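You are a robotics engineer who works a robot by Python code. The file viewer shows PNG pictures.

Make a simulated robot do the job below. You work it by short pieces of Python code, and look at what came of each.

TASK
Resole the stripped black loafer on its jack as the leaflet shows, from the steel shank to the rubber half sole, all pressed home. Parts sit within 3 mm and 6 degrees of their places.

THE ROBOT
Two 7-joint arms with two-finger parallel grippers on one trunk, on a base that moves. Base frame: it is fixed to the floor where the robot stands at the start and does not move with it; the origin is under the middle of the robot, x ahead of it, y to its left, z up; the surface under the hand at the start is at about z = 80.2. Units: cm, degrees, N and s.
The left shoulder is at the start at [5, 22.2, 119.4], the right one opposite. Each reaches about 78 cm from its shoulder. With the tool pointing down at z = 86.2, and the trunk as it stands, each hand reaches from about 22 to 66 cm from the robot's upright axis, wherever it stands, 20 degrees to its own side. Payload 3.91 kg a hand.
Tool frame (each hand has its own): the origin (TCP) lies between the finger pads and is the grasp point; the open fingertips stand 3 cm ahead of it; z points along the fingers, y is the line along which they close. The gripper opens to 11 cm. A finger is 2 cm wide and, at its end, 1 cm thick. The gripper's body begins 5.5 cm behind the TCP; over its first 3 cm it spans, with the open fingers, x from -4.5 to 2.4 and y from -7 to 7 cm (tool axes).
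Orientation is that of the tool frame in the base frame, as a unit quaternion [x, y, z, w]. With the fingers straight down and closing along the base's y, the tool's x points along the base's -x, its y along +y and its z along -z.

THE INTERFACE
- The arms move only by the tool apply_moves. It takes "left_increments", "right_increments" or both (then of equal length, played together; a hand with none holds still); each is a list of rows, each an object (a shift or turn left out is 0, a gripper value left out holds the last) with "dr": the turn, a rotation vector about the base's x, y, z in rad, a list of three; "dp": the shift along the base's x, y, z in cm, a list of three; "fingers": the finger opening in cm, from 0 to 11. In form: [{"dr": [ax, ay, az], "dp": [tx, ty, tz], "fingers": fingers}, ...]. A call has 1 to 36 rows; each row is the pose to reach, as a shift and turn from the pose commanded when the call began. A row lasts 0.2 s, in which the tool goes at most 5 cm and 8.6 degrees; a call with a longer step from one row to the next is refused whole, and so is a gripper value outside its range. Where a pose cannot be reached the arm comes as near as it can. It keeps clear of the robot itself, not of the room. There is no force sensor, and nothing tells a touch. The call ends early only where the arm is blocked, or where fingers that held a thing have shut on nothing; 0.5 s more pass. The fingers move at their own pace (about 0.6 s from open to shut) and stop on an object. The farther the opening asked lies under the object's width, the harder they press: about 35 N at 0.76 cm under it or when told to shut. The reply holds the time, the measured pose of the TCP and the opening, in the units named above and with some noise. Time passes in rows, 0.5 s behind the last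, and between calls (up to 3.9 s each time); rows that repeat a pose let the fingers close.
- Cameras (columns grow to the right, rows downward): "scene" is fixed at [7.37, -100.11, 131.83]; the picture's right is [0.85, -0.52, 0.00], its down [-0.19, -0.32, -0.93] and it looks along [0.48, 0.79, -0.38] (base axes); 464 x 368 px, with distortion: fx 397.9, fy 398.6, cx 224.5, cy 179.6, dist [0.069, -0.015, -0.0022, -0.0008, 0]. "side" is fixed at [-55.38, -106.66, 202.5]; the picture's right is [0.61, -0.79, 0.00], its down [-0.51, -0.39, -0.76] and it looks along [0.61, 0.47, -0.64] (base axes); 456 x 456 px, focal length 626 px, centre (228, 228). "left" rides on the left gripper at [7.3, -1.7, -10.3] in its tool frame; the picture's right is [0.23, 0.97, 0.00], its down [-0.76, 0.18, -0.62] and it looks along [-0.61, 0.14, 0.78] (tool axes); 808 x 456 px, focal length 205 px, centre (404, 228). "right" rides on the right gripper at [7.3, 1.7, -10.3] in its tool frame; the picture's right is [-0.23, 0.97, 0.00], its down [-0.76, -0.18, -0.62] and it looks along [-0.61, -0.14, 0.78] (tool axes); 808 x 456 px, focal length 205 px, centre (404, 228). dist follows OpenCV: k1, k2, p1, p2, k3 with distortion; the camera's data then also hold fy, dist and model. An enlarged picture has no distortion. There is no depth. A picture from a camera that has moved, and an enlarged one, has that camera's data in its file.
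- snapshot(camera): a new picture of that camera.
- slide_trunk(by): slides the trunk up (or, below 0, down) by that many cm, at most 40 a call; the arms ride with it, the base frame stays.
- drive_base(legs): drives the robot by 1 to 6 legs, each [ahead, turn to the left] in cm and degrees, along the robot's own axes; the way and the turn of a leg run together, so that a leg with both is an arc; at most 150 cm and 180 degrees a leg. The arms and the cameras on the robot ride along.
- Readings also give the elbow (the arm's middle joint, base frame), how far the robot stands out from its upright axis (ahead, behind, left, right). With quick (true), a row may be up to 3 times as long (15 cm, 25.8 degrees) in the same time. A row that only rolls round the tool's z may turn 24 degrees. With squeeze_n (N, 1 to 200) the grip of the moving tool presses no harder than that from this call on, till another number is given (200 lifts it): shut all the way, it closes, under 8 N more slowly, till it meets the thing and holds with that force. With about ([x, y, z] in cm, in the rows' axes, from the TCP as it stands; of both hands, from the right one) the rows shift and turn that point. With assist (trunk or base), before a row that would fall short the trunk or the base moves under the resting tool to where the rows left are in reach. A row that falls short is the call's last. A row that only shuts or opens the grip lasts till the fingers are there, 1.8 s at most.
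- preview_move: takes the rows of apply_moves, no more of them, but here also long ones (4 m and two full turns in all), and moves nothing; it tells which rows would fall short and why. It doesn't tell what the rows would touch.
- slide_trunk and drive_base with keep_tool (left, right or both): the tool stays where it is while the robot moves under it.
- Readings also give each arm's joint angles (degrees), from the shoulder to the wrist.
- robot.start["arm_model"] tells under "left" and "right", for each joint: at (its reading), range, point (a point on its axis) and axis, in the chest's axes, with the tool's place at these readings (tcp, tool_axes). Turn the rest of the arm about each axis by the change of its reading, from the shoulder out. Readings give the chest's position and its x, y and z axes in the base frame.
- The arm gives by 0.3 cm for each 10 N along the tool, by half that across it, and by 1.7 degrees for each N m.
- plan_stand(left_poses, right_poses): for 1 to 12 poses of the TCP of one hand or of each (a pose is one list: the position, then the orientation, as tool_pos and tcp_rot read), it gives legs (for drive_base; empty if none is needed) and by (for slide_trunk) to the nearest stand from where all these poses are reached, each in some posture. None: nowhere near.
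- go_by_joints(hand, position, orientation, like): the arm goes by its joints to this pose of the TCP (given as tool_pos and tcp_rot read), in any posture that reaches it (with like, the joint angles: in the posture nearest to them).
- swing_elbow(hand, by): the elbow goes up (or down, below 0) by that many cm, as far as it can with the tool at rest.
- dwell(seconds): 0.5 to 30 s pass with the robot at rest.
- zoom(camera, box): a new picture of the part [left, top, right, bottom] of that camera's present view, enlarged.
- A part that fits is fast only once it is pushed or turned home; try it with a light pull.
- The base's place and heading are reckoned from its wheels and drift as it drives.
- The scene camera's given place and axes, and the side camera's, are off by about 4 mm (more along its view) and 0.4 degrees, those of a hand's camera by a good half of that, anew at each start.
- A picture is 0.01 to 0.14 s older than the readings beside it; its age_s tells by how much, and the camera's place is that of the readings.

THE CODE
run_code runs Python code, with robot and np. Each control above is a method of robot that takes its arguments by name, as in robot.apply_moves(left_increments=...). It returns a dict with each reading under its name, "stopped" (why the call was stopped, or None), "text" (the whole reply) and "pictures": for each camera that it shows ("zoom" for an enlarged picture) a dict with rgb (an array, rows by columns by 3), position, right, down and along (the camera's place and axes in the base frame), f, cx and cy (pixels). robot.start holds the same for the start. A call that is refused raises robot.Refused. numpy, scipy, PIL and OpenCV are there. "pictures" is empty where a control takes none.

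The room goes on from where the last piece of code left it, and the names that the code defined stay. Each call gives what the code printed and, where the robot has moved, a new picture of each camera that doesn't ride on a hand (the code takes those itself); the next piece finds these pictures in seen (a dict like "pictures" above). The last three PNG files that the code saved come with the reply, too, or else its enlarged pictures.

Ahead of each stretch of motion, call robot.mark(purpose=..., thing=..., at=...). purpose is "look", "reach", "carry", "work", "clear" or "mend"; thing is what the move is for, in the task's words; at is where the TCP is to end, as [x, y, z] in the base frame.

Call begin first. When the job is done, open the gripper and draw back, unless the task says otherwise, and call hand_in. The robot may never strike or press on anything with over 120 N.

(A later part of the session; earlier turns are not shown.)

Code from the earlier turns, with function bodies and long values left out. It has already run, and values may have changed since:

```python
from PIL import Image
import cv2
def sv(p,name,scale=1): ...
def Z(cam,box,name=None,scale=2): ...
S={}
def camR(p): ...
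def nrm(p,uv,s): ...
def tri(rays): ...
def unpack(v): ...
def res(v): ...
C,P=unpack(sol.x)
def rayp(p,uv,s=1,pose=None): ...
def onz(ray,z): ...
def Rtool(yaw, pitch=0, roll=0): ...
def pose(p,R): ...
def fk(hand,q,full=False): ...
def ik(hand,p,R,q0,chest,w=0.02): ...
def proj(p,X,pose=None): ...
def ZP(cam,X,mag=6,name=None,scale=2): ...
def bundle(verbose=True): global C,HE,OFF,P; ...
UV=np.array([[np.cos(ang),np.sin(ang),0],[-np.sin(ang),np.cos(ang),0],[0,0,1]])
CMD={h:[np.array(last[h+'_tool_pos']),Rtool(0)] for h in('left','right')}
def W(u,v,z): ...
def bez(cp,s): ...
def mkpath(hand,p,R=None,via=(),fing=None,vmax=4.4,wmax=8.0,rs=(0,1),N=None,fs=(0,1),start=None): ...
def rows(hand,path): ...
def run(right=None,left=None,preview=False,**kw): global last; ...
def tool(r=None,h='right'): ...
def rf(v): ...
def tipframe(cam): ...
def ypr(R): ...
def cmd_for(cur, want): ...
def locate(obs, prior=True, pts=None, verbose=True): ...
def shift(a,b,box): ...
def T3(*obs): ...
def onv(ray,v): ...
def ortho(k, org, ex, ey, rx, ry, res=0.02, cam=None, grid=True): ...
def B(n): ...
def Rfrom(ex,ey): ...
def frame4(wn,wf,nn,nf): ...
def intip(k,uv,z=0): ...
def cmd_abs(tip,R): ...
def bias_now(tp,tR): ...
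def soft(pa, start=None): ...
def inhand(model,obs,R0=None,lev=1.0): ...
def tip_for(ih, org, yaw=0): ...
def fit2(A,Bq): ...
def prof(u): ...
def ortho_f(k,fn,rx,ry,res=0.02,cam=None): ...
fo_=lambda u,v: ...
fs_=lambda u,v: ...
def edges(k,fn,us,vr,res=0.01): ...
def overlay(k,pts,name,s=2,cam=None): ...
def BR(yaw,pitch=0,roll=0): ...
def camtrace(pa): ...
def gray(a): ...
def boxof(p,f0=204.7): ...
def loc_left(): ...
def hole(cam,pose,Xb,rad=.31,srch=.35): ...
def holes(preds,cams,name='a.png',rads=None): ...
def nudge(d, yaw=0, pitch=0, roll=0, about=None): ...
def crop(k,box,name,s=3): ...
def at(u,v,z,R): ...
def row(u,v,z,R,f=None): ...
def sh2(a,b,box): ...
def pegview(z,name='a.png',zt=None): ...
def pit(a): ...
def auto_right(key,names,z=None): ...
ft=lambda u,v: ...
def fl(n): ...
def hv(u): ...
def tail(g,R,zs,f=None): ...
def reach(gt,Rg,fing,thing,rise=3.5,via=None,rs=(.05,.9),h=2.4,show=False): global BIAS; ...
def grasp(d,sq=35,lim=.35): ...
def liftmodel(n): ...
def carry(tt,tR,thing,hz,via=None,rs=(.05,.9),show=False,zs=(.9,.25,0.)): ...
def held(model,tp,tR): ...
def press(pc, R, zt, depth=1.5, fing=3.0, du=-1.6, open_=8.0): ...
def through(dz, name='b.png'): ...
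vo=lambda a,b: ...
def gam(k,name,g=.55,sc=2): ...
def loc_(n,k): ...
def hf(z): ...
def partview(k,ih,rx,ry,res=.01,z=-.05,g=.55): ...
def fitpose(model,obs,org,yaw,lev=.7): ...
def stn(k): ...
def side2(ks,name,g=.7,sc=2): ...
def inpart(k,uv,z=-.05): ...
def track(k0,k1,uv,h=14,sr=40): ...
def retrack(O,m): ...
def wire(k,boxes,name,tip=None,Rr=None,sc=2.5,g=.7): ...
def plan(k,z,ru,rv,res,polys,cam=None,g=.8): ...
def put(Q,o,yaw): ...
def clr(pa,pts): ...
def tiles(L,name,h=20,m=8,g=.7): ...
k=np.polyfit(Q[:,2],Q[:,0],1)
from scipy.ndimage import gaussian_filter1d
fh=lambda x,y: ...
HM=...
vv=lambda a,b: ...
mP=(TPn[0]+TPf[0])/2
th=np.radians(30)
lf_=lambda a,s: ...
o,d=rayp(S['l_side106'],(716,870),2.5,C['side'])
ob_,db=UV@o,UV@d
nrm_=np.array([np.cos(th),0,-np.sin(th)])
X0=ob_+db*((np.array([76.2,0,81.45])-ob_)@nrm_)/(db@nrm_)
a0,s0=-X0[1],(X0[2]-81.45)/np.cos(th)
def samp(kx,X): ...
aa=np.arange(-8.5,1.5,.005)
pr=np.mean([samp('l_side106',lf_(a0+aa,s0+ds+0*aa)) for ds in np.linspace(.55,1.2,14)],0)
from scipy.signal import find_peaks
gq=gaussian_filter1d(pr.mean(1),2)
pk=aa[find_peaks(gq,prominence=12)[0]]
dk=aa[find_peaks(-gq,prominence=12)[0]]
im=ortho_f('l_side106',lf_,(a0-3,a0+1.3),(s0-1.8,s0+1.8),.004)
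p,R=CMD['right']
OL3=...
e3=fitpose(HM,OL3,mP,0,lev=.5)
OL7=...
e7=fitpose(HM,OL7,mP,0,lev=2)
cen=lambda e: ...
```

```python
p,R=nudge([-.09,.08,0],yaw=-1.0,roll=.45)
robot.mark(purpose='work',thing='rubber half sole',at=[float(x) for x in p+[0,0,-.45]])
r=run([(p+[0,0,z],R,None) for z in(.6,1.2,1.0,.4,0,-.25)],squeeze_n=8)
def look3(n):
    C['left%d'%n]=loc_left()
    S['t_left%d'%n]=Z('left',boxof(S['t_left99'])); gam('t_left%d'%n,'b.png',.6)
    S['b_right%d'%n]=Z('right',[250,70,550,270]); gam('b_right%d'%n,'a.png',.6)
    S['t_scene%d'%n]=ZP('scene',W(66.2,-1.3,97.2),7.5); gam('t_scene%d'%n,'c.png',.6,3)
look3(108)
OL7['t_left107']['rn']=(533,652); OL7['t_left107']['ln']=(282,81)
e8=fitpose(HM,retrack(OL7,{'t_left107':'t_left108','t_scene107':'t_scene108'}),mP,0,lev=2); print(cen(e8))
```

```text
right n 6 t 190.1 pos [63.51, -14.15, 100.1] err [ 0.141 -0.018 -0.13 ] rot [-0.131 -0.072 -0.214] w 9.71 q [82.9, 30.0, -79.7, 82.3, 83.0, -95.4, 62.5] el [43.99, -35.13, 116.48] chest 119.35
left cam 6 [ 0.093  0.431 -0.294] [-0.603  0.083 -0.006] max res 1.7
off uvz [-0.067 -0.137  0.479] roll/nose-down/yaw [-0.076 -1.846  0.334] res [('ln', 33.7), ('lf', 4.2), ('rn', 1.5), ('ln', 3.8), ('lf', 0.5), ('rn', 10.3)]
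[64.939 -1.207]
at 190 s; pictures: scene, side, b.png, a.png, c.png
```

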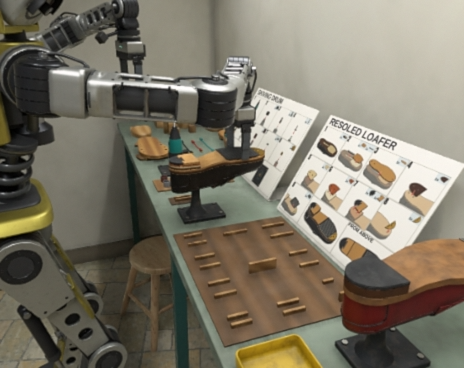

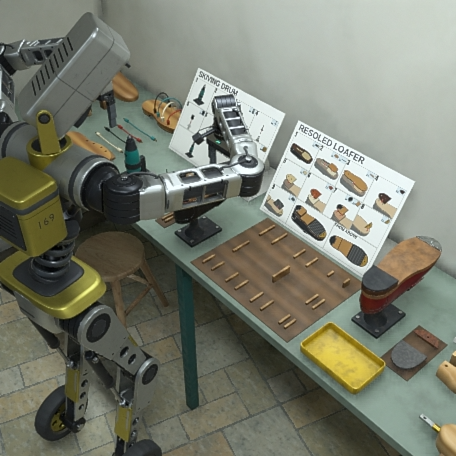

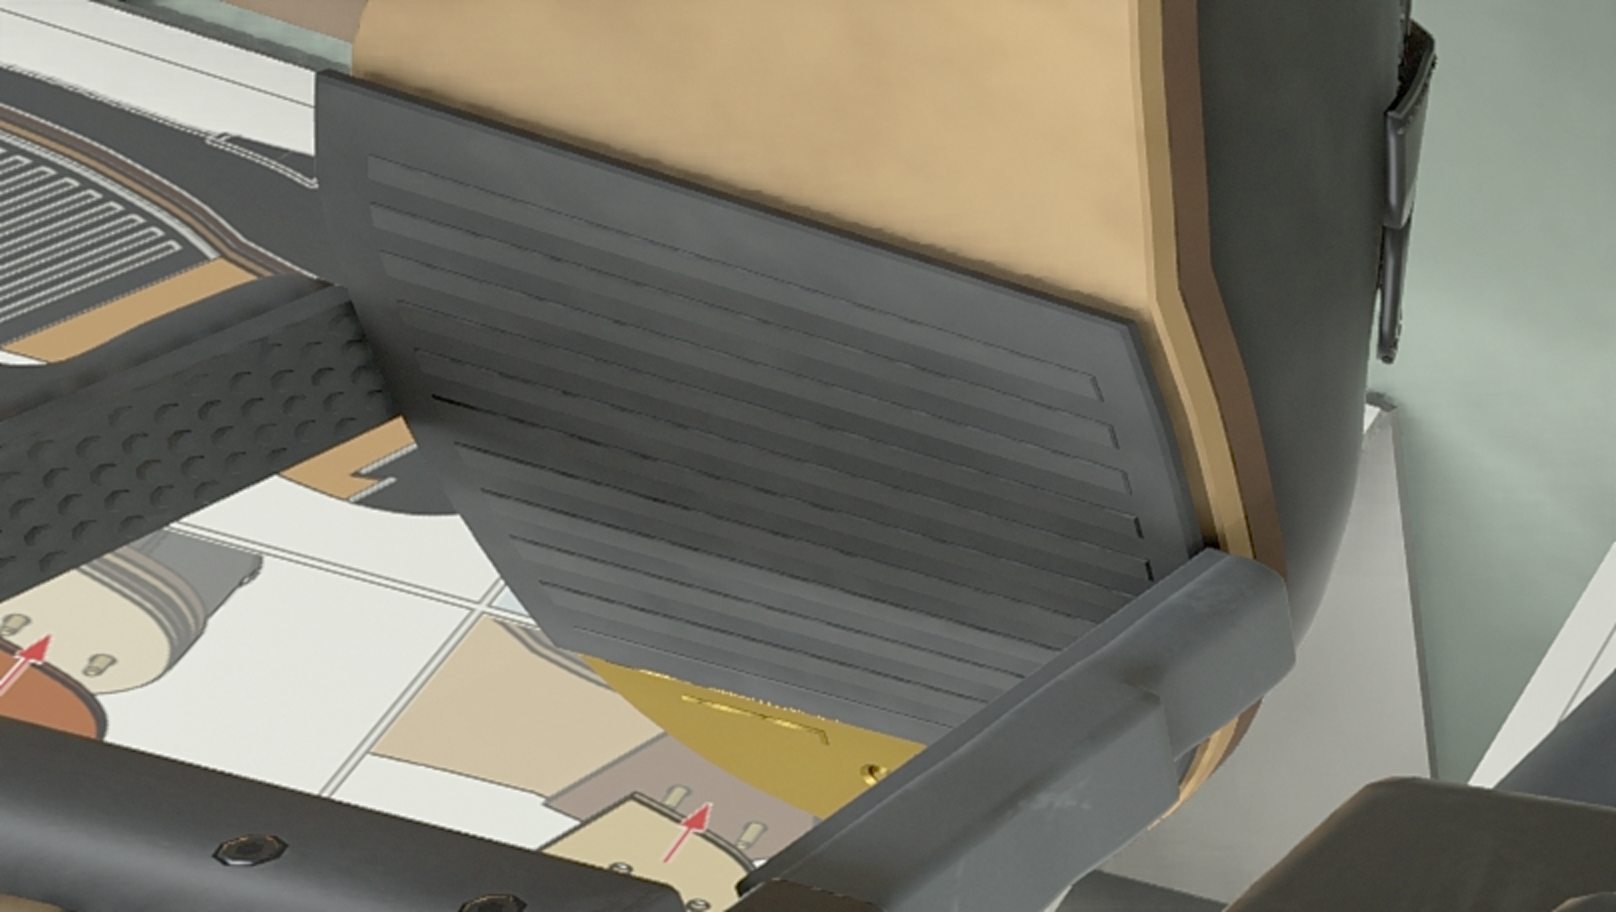

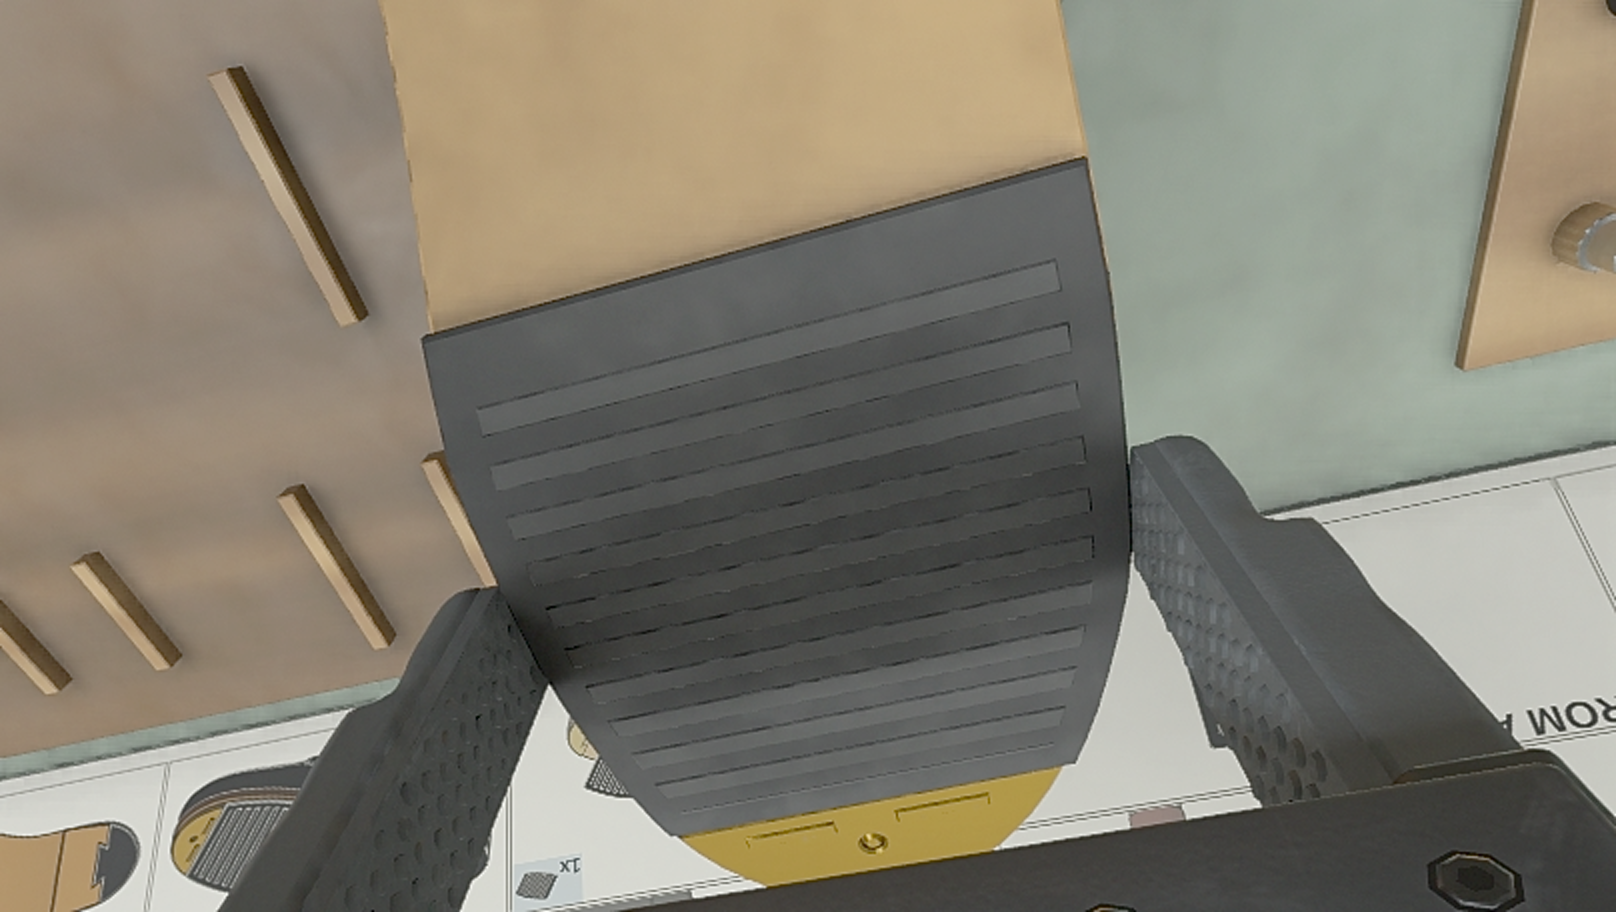

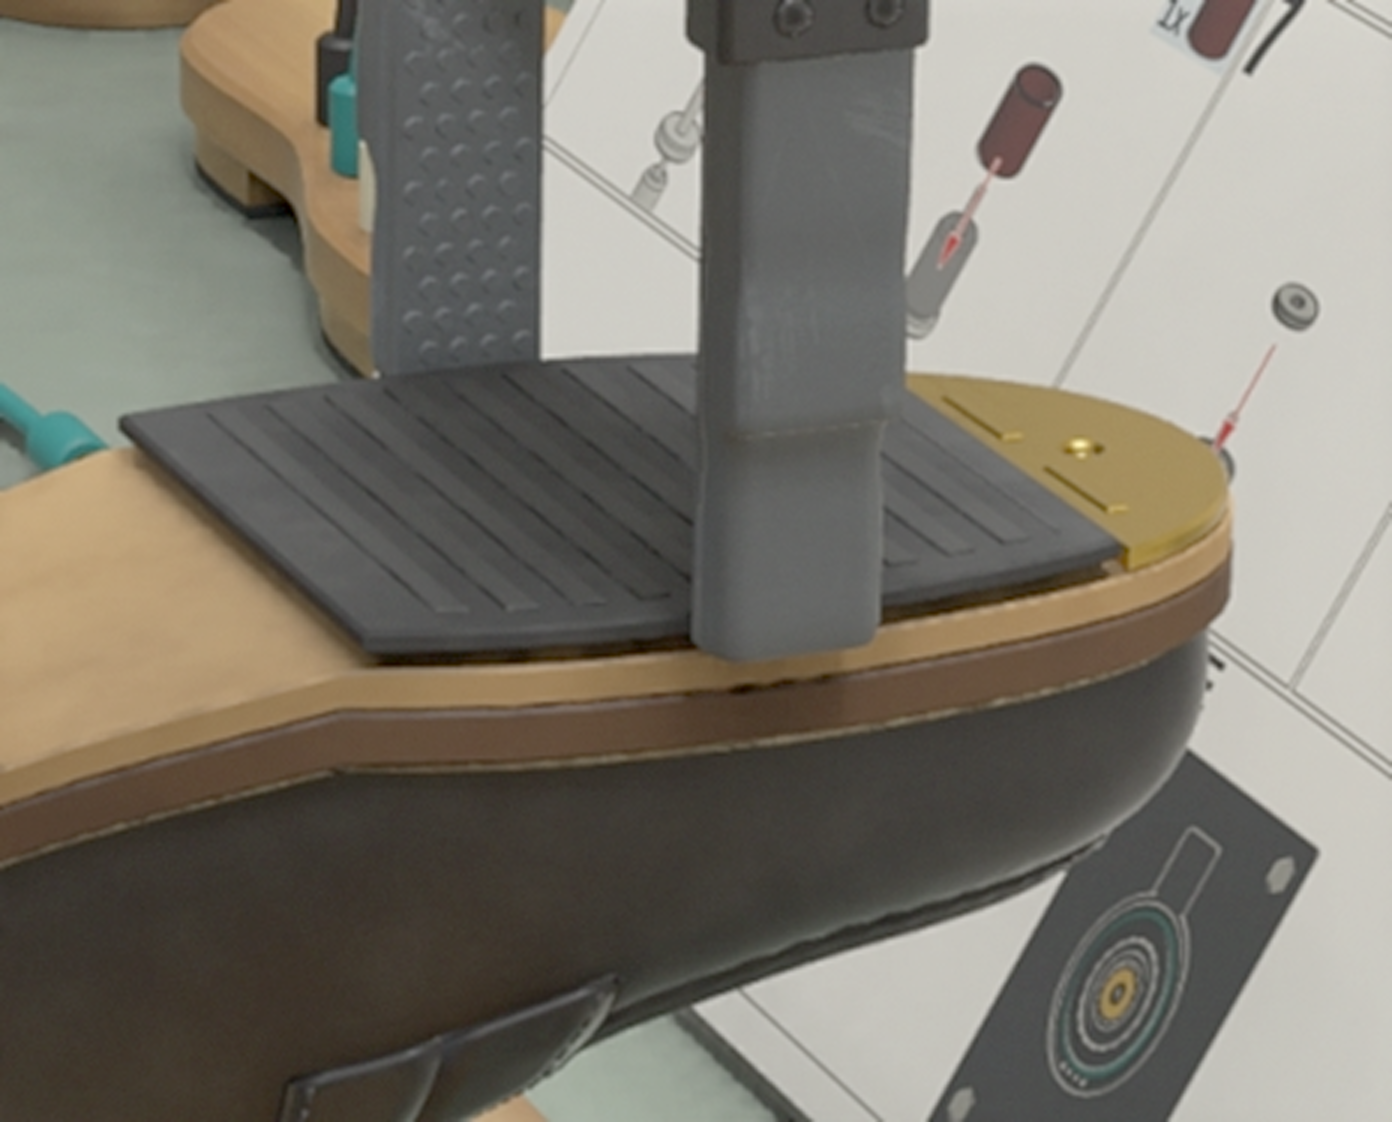

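```python
OL8={'t_left108':dict(ln=(316,73),lf=(1126,323),rn=(555,646)),'t_scene108':dict(ln=(365,641),lf=(120,422),rn=(1119,544))}
e8=fitpose(HM,OL8,mP,0,lev=2); print(cen(e8))
tiles([(k_,uv) for k_,d in OL8.items() for uv in d.values()],'b.png',25,6,.5)
O108={'b_right108':dict(ln=(422,341),lf=(1086,161),rf=(1076,764),rn=(671,835))}
ih=inhand(HM,O108,lev=.3)
hgt=e8[2]-e3[2]
print('peg',inpart('b_right108',(873,843),.08-hgt),'outsole edges',inpart('b_right108',(431,331),-.33-hgt),inpart('b_right108',(1089,157),-.33-hgt),'thin rib',inpart('b_right108',(860,777),0.))
```

```text
off uvz [-0.09  -0.054  0.245] roll/nose-down/yaw [-0.043 -0.601  0.745] res [('ln', 3.6), ('lf', 2.5), ('rn', 0.6), ('ln', 1.4), ('lf', 3.1), ('rn', 3.0)]
[64.913 -1.159]
tip in part [-4.93   0.327 -0.142] rot [ 0.216 -0.228  0.825] res {'ln': 2.2, 'lf': 1.4, 'rf': 7.3, 'rn': 0.2}
peg [ 1.258 -0.07  -0.133] outsole edges [-9.682 -3.936 -0.543] [-9.58   5.046 -0.543] thin rib [-0.646  0.092  0.   ]
at 190 s; pictures: b.png
```

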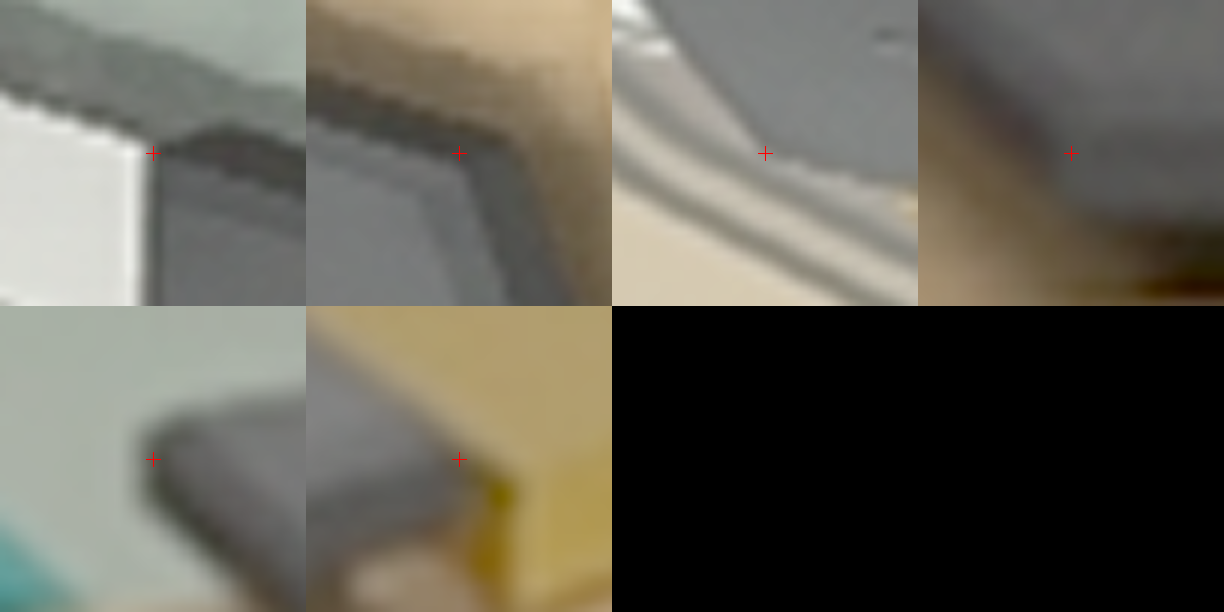

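```python
p,R=nudge([-.06,.01,-.2])
r=run([(p+[0,0,.08],R,None),(p,R,None)])
r=run([(p,R,10.5),(p+[0,0,.45],R,10.5),(p+[0,0,.9],R,10.5)],squeeze_n=25)
look3(109)
```

```text
right n 2 t 190.7 pos [63.27, -14.11, 100.13] err [-0.043  0.     0.1  ] rot [-0.359 -0.05  -0.214] w 9.71 q [82.7, 30.0, -79.7, 82.5, 82.9, -95.3, 62.7] el [43.99, -35.13, 116.48] chest 119.35
right n 3 t 191.9 pos [63.42, -13.97, 100.8] err [ 0.107  0.14  -0.13 ] rot [-0.359 -0.05  -0.214] w 10.53 q [83.4, 29.7, -79.3, 82.6, 83.3, -96.3, 63.0] el [44.13, -35.31, 116.71] chest 119.35
left cam 6 [ 0.086  0.409 -0.276] [-0.568  0.076 -0.005] max res 2.3
at 192 s; pictures: scene, side, b.png, a.png, c.png
```

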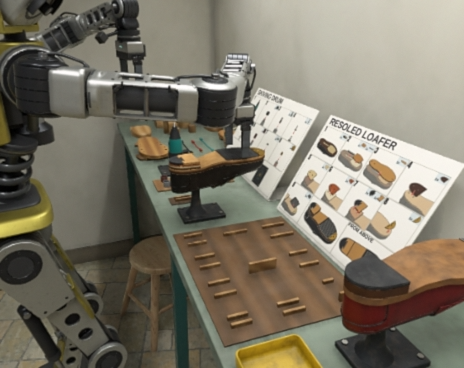

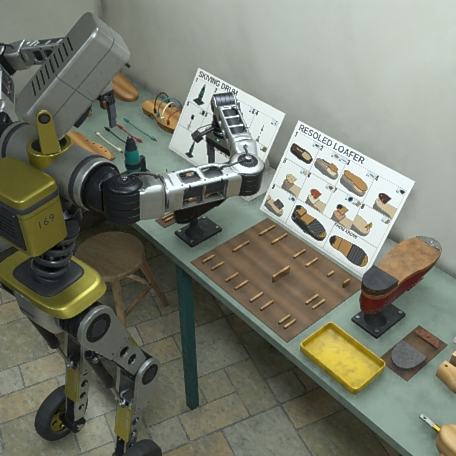

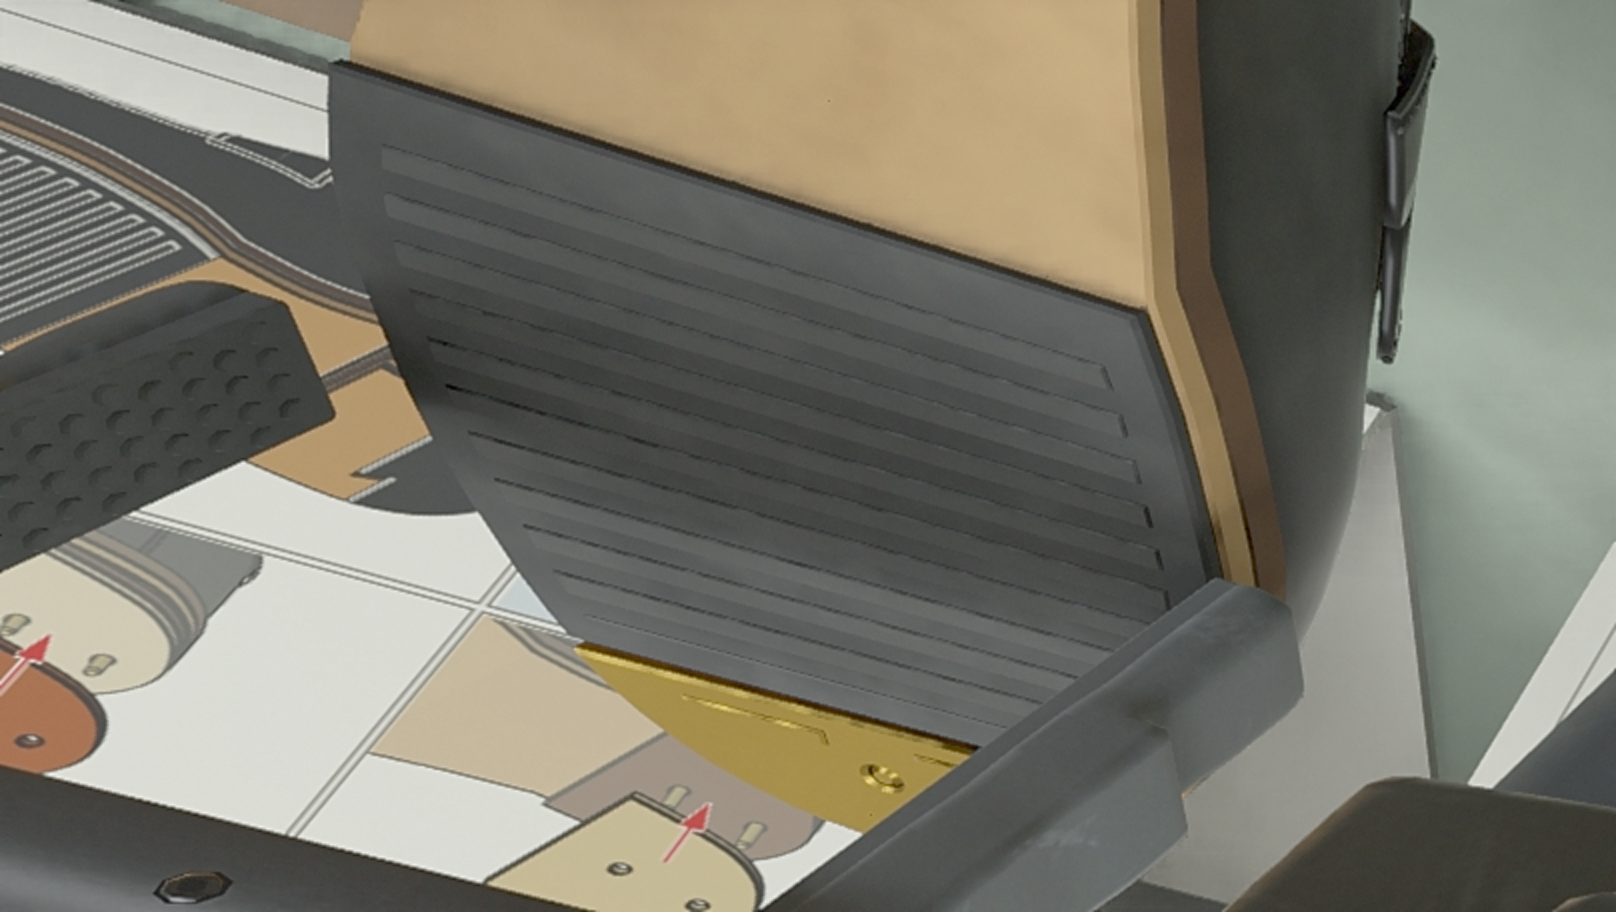

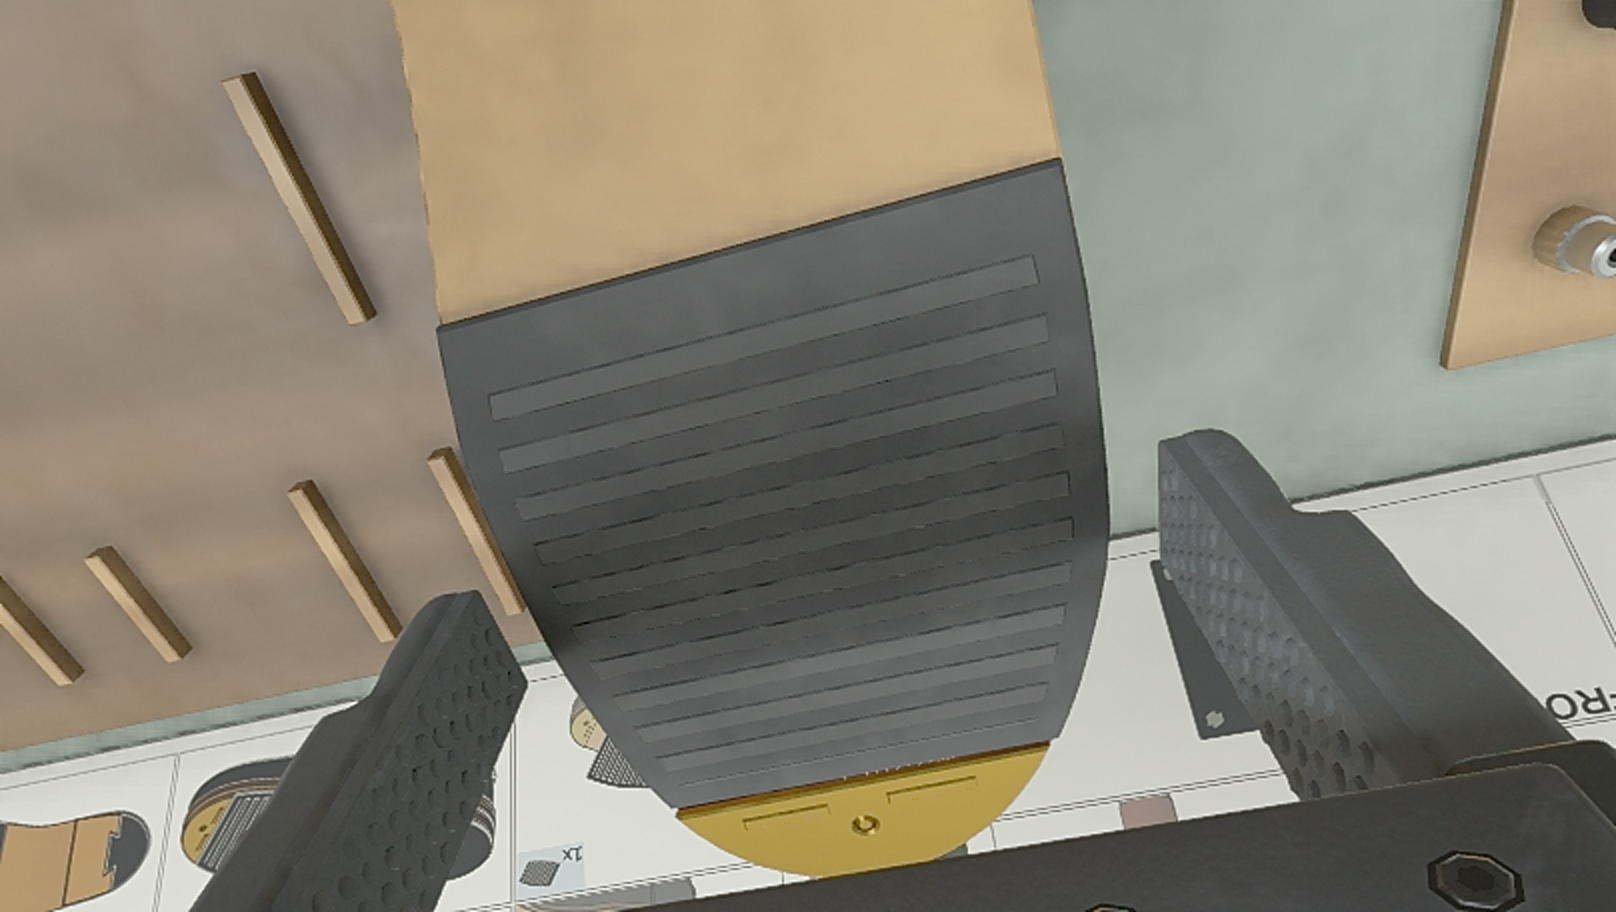

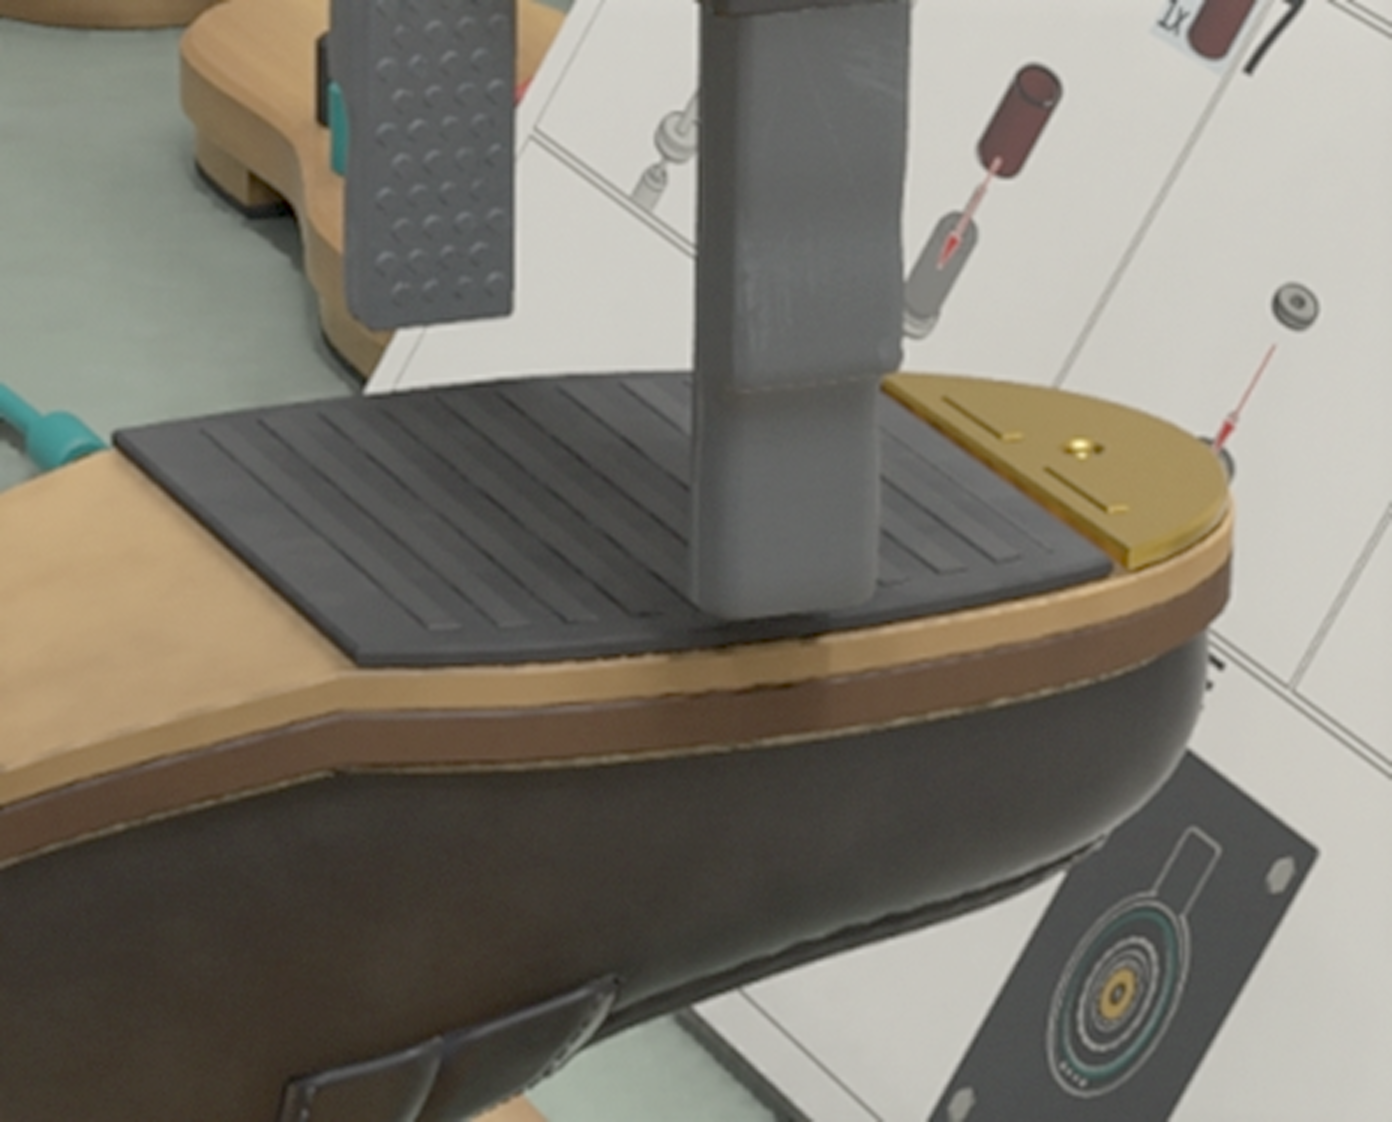

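```python
p,R=CMD['right']; pc=np.r_[p[:2]+W(0,-.15,0)[:2],100.27]
r=run([(p,R,3.0)]+[(pc+[0,0,z],R,3.0) for z in(.3,-.05,-.5,-1.1,-1.65,-2.0)])
look3(110)
for n,uv in dict(ln=(358,658),lf=(117,438),rib=(437,628),plate=(1085,450),pcorner=(1128,560),outsole=(340,708),strap=(615,985)).items(): print(n,np.array(track('t_scene109','t_scene110',uv,8,10))-uv)
```

```text
right n 7 t 195.6 pos [63.31, -14.2, 100.21] err [0.027 0.057 1.94 ] rot [-0.529 -0.609 -0.217] w 3.0 q [82.4, 29.9, -79.2, 82.4, 82.1, -95.6, 62.5] el [43.46, -35.46, 116.59] chest 119.55
left cam 6 [-0.216  0.497 -0.217] [-0.657 -0.058 -0.037] max res 1.2
ln [-0.717  0.048]
lf [0.168 0.193]
rib [-0.202  0.434]
plate [-0.278  0.647]
pcorner [-0.637  0.557]
outsole [0.735 0.038]
strap [-0.257 -0.067]
at 196 s; pictures: scene, side, b.png, a.png, c.png
```

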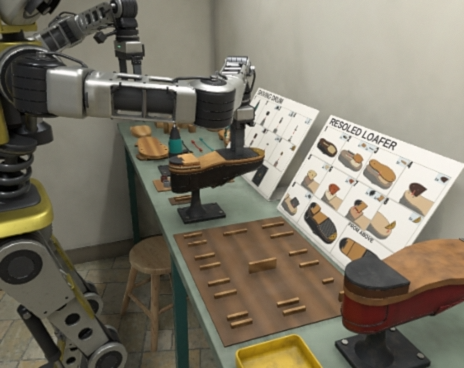

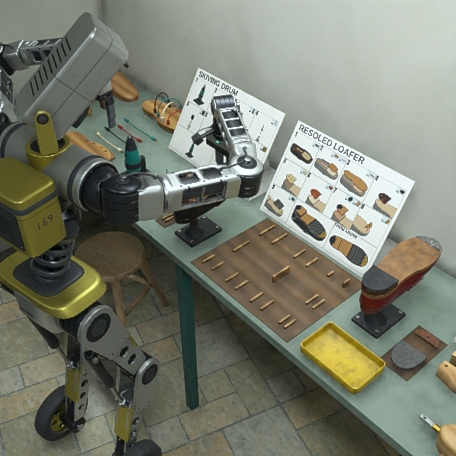

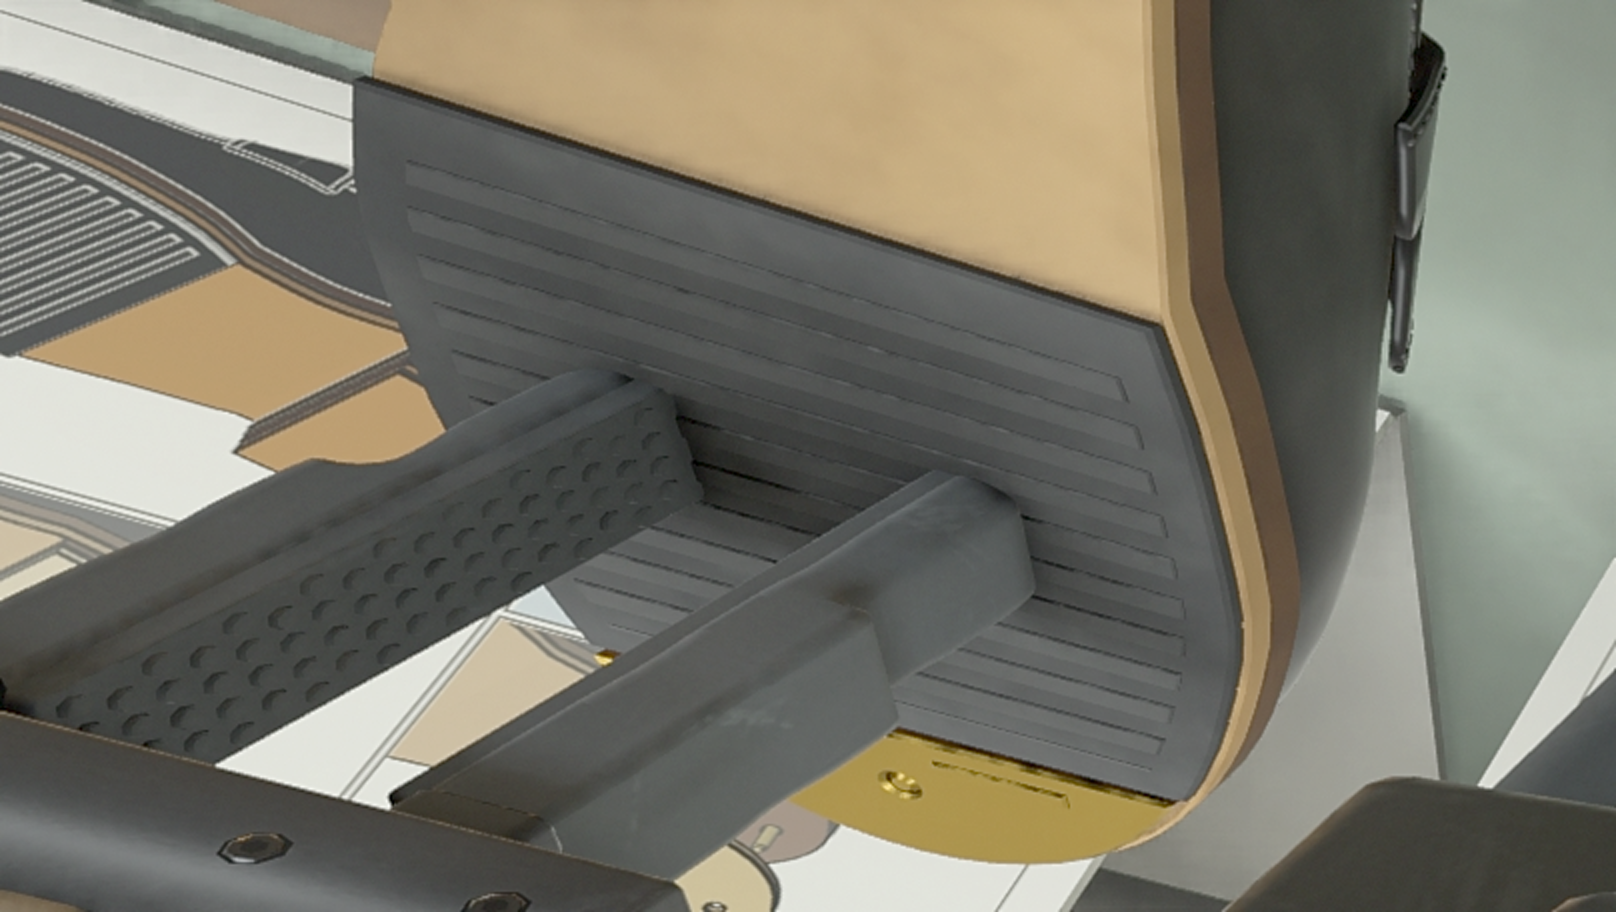

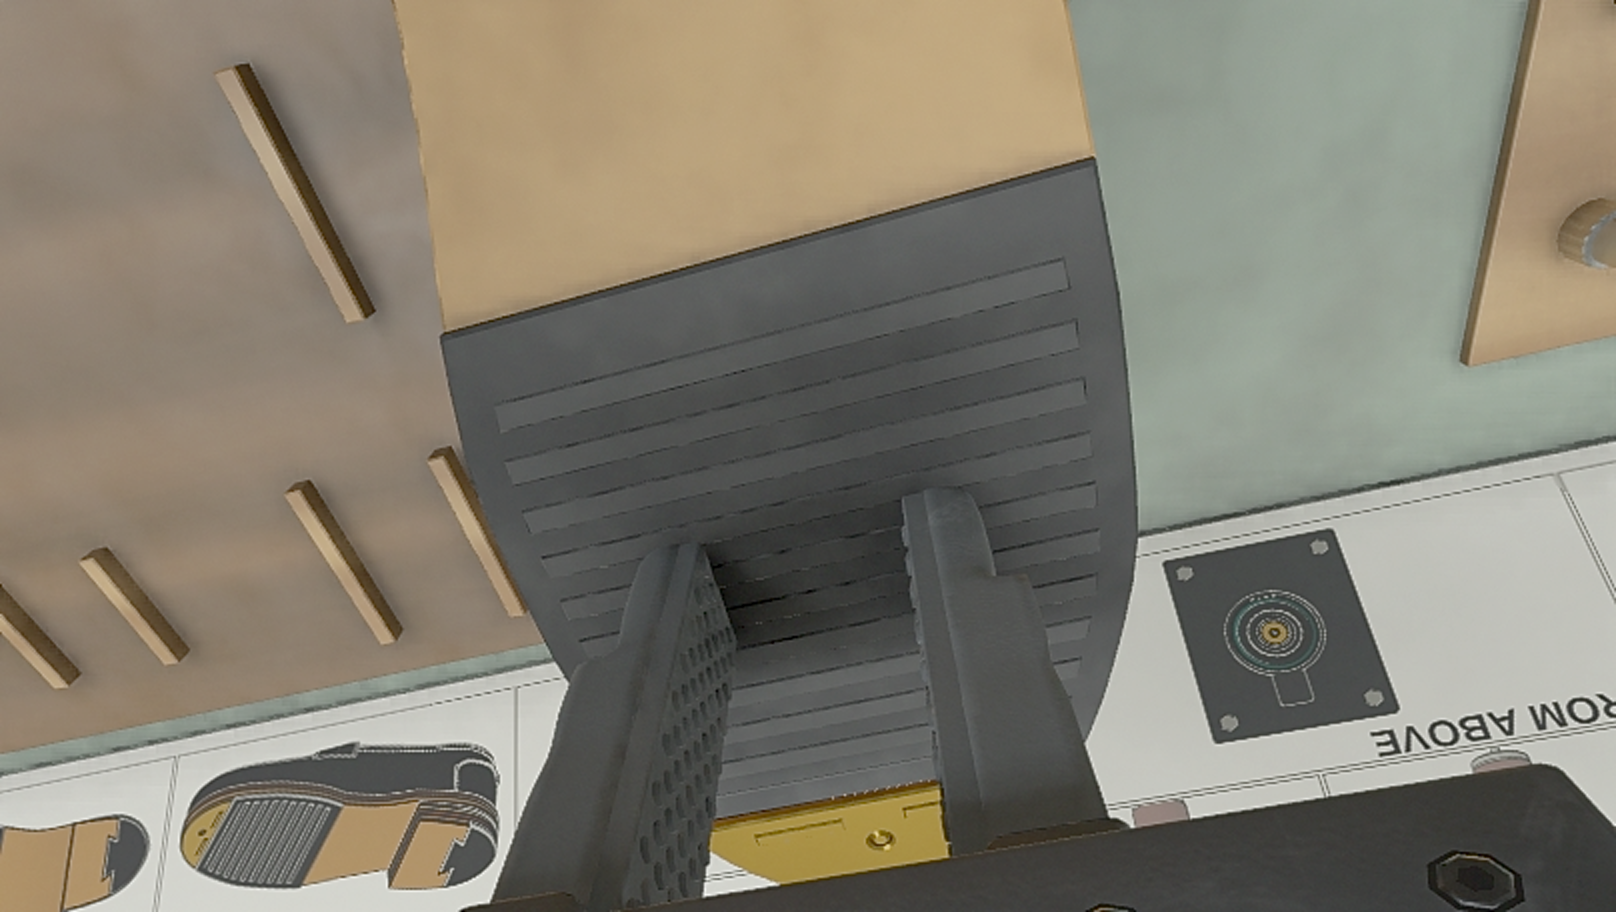

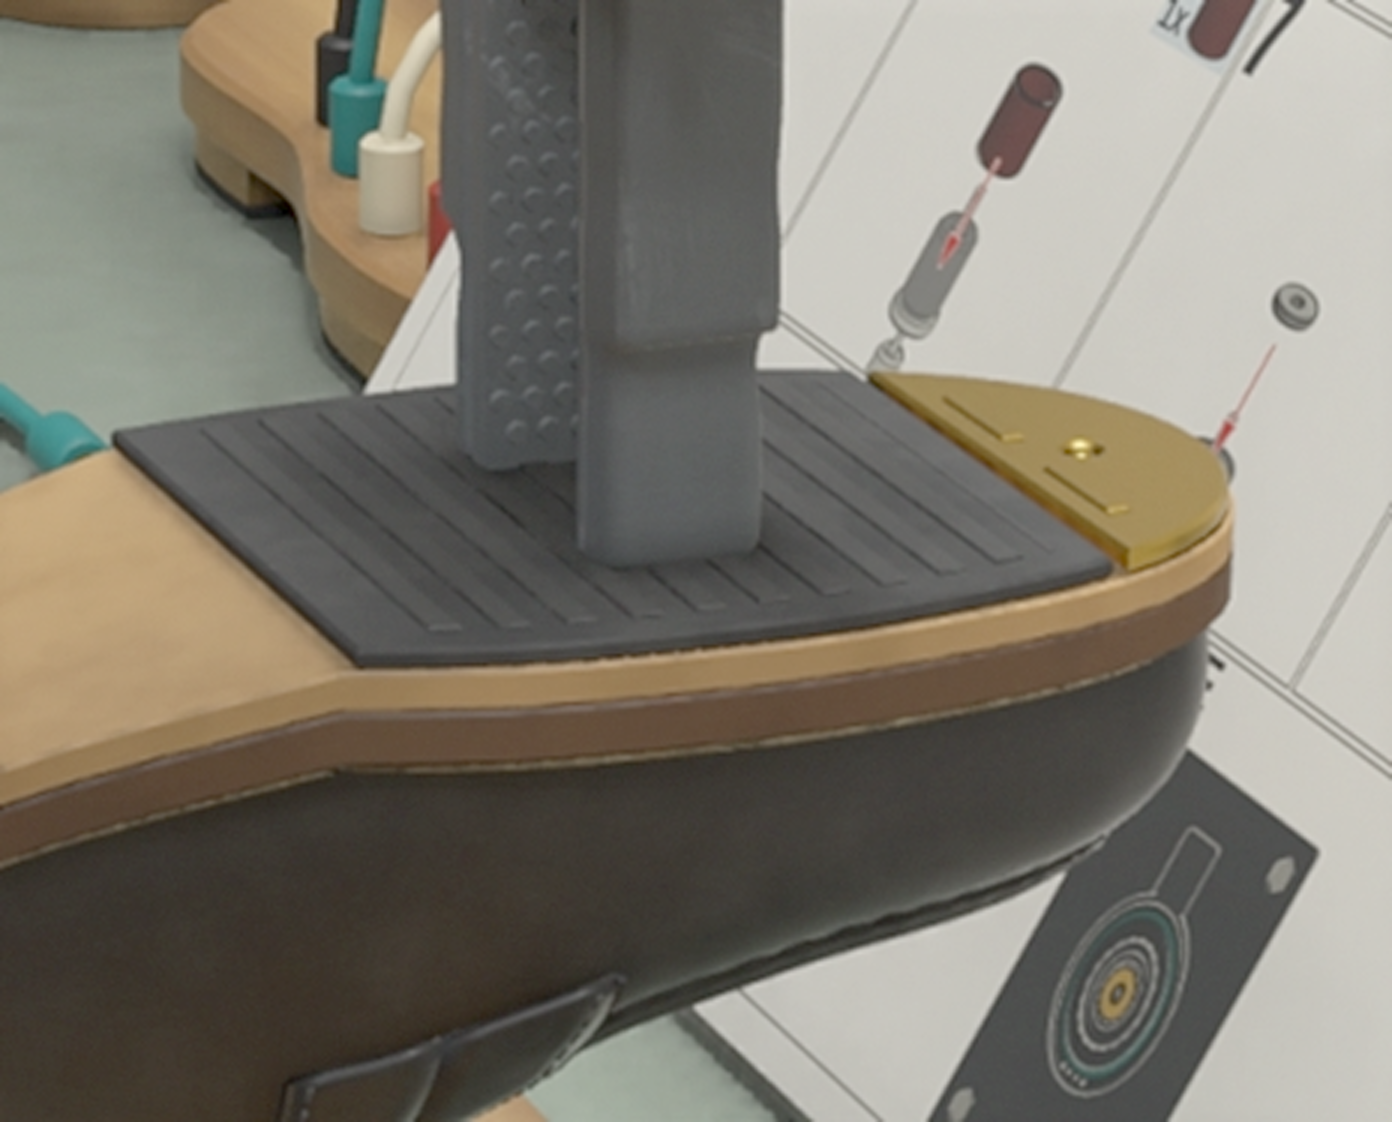

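```python
p,R=CMD['right']; up=(pc+[0,0,1.0],R); end=W(52,-20,112)
pa=[(pc+[0,0,-.9],R,None),(pc+[0,0,0],R,None),(up[0],R,None)]+mkpath('right',end,R,via=[up[0]+W(0,0,7),end+W(5,7,0)],fing=11.,fs=(.2,.8),start=up)
print(robot.preview_move(right_increments=rows('right',pa))['text'])
robot.mark(purpose='clear',thing='rubber half sole',at=[float(x) for x in end])
r=run(pa)
C['left111']=loc_left()
S['w_scene111']=ZP('scene',W(59,-1.5,94),4); gam('w_scene111','a.png',.7,3)
S['w_side111']=ZP('side',W(59.5,-1.5,97),5); gam('w_side111','b.png',.7,2.5)
S['w_left111']=ZP('left',W(56,-1.3,97),2.2); gam('w_left111','c.png',.7,2)
```

```text
every row is in reach
right n 12 t 198.4 pos [47.09, -29.79, 112.0] err [0.069 0.094 0.   ] rot [-0.131 -0.073  0.014] w 10.98 q [95.7, 71.2, -71.9, 119.9, 103.9, -108.8, 62.4] el [28.68, -49.79, 121.12] chest 119.5
left cam 6 [ 0.049  0.349 -0.24 ] [-0.516  0.054  0.007] max res 3.3
at 198 s; pictures: scene, side, a.png, b.png, c.png
```

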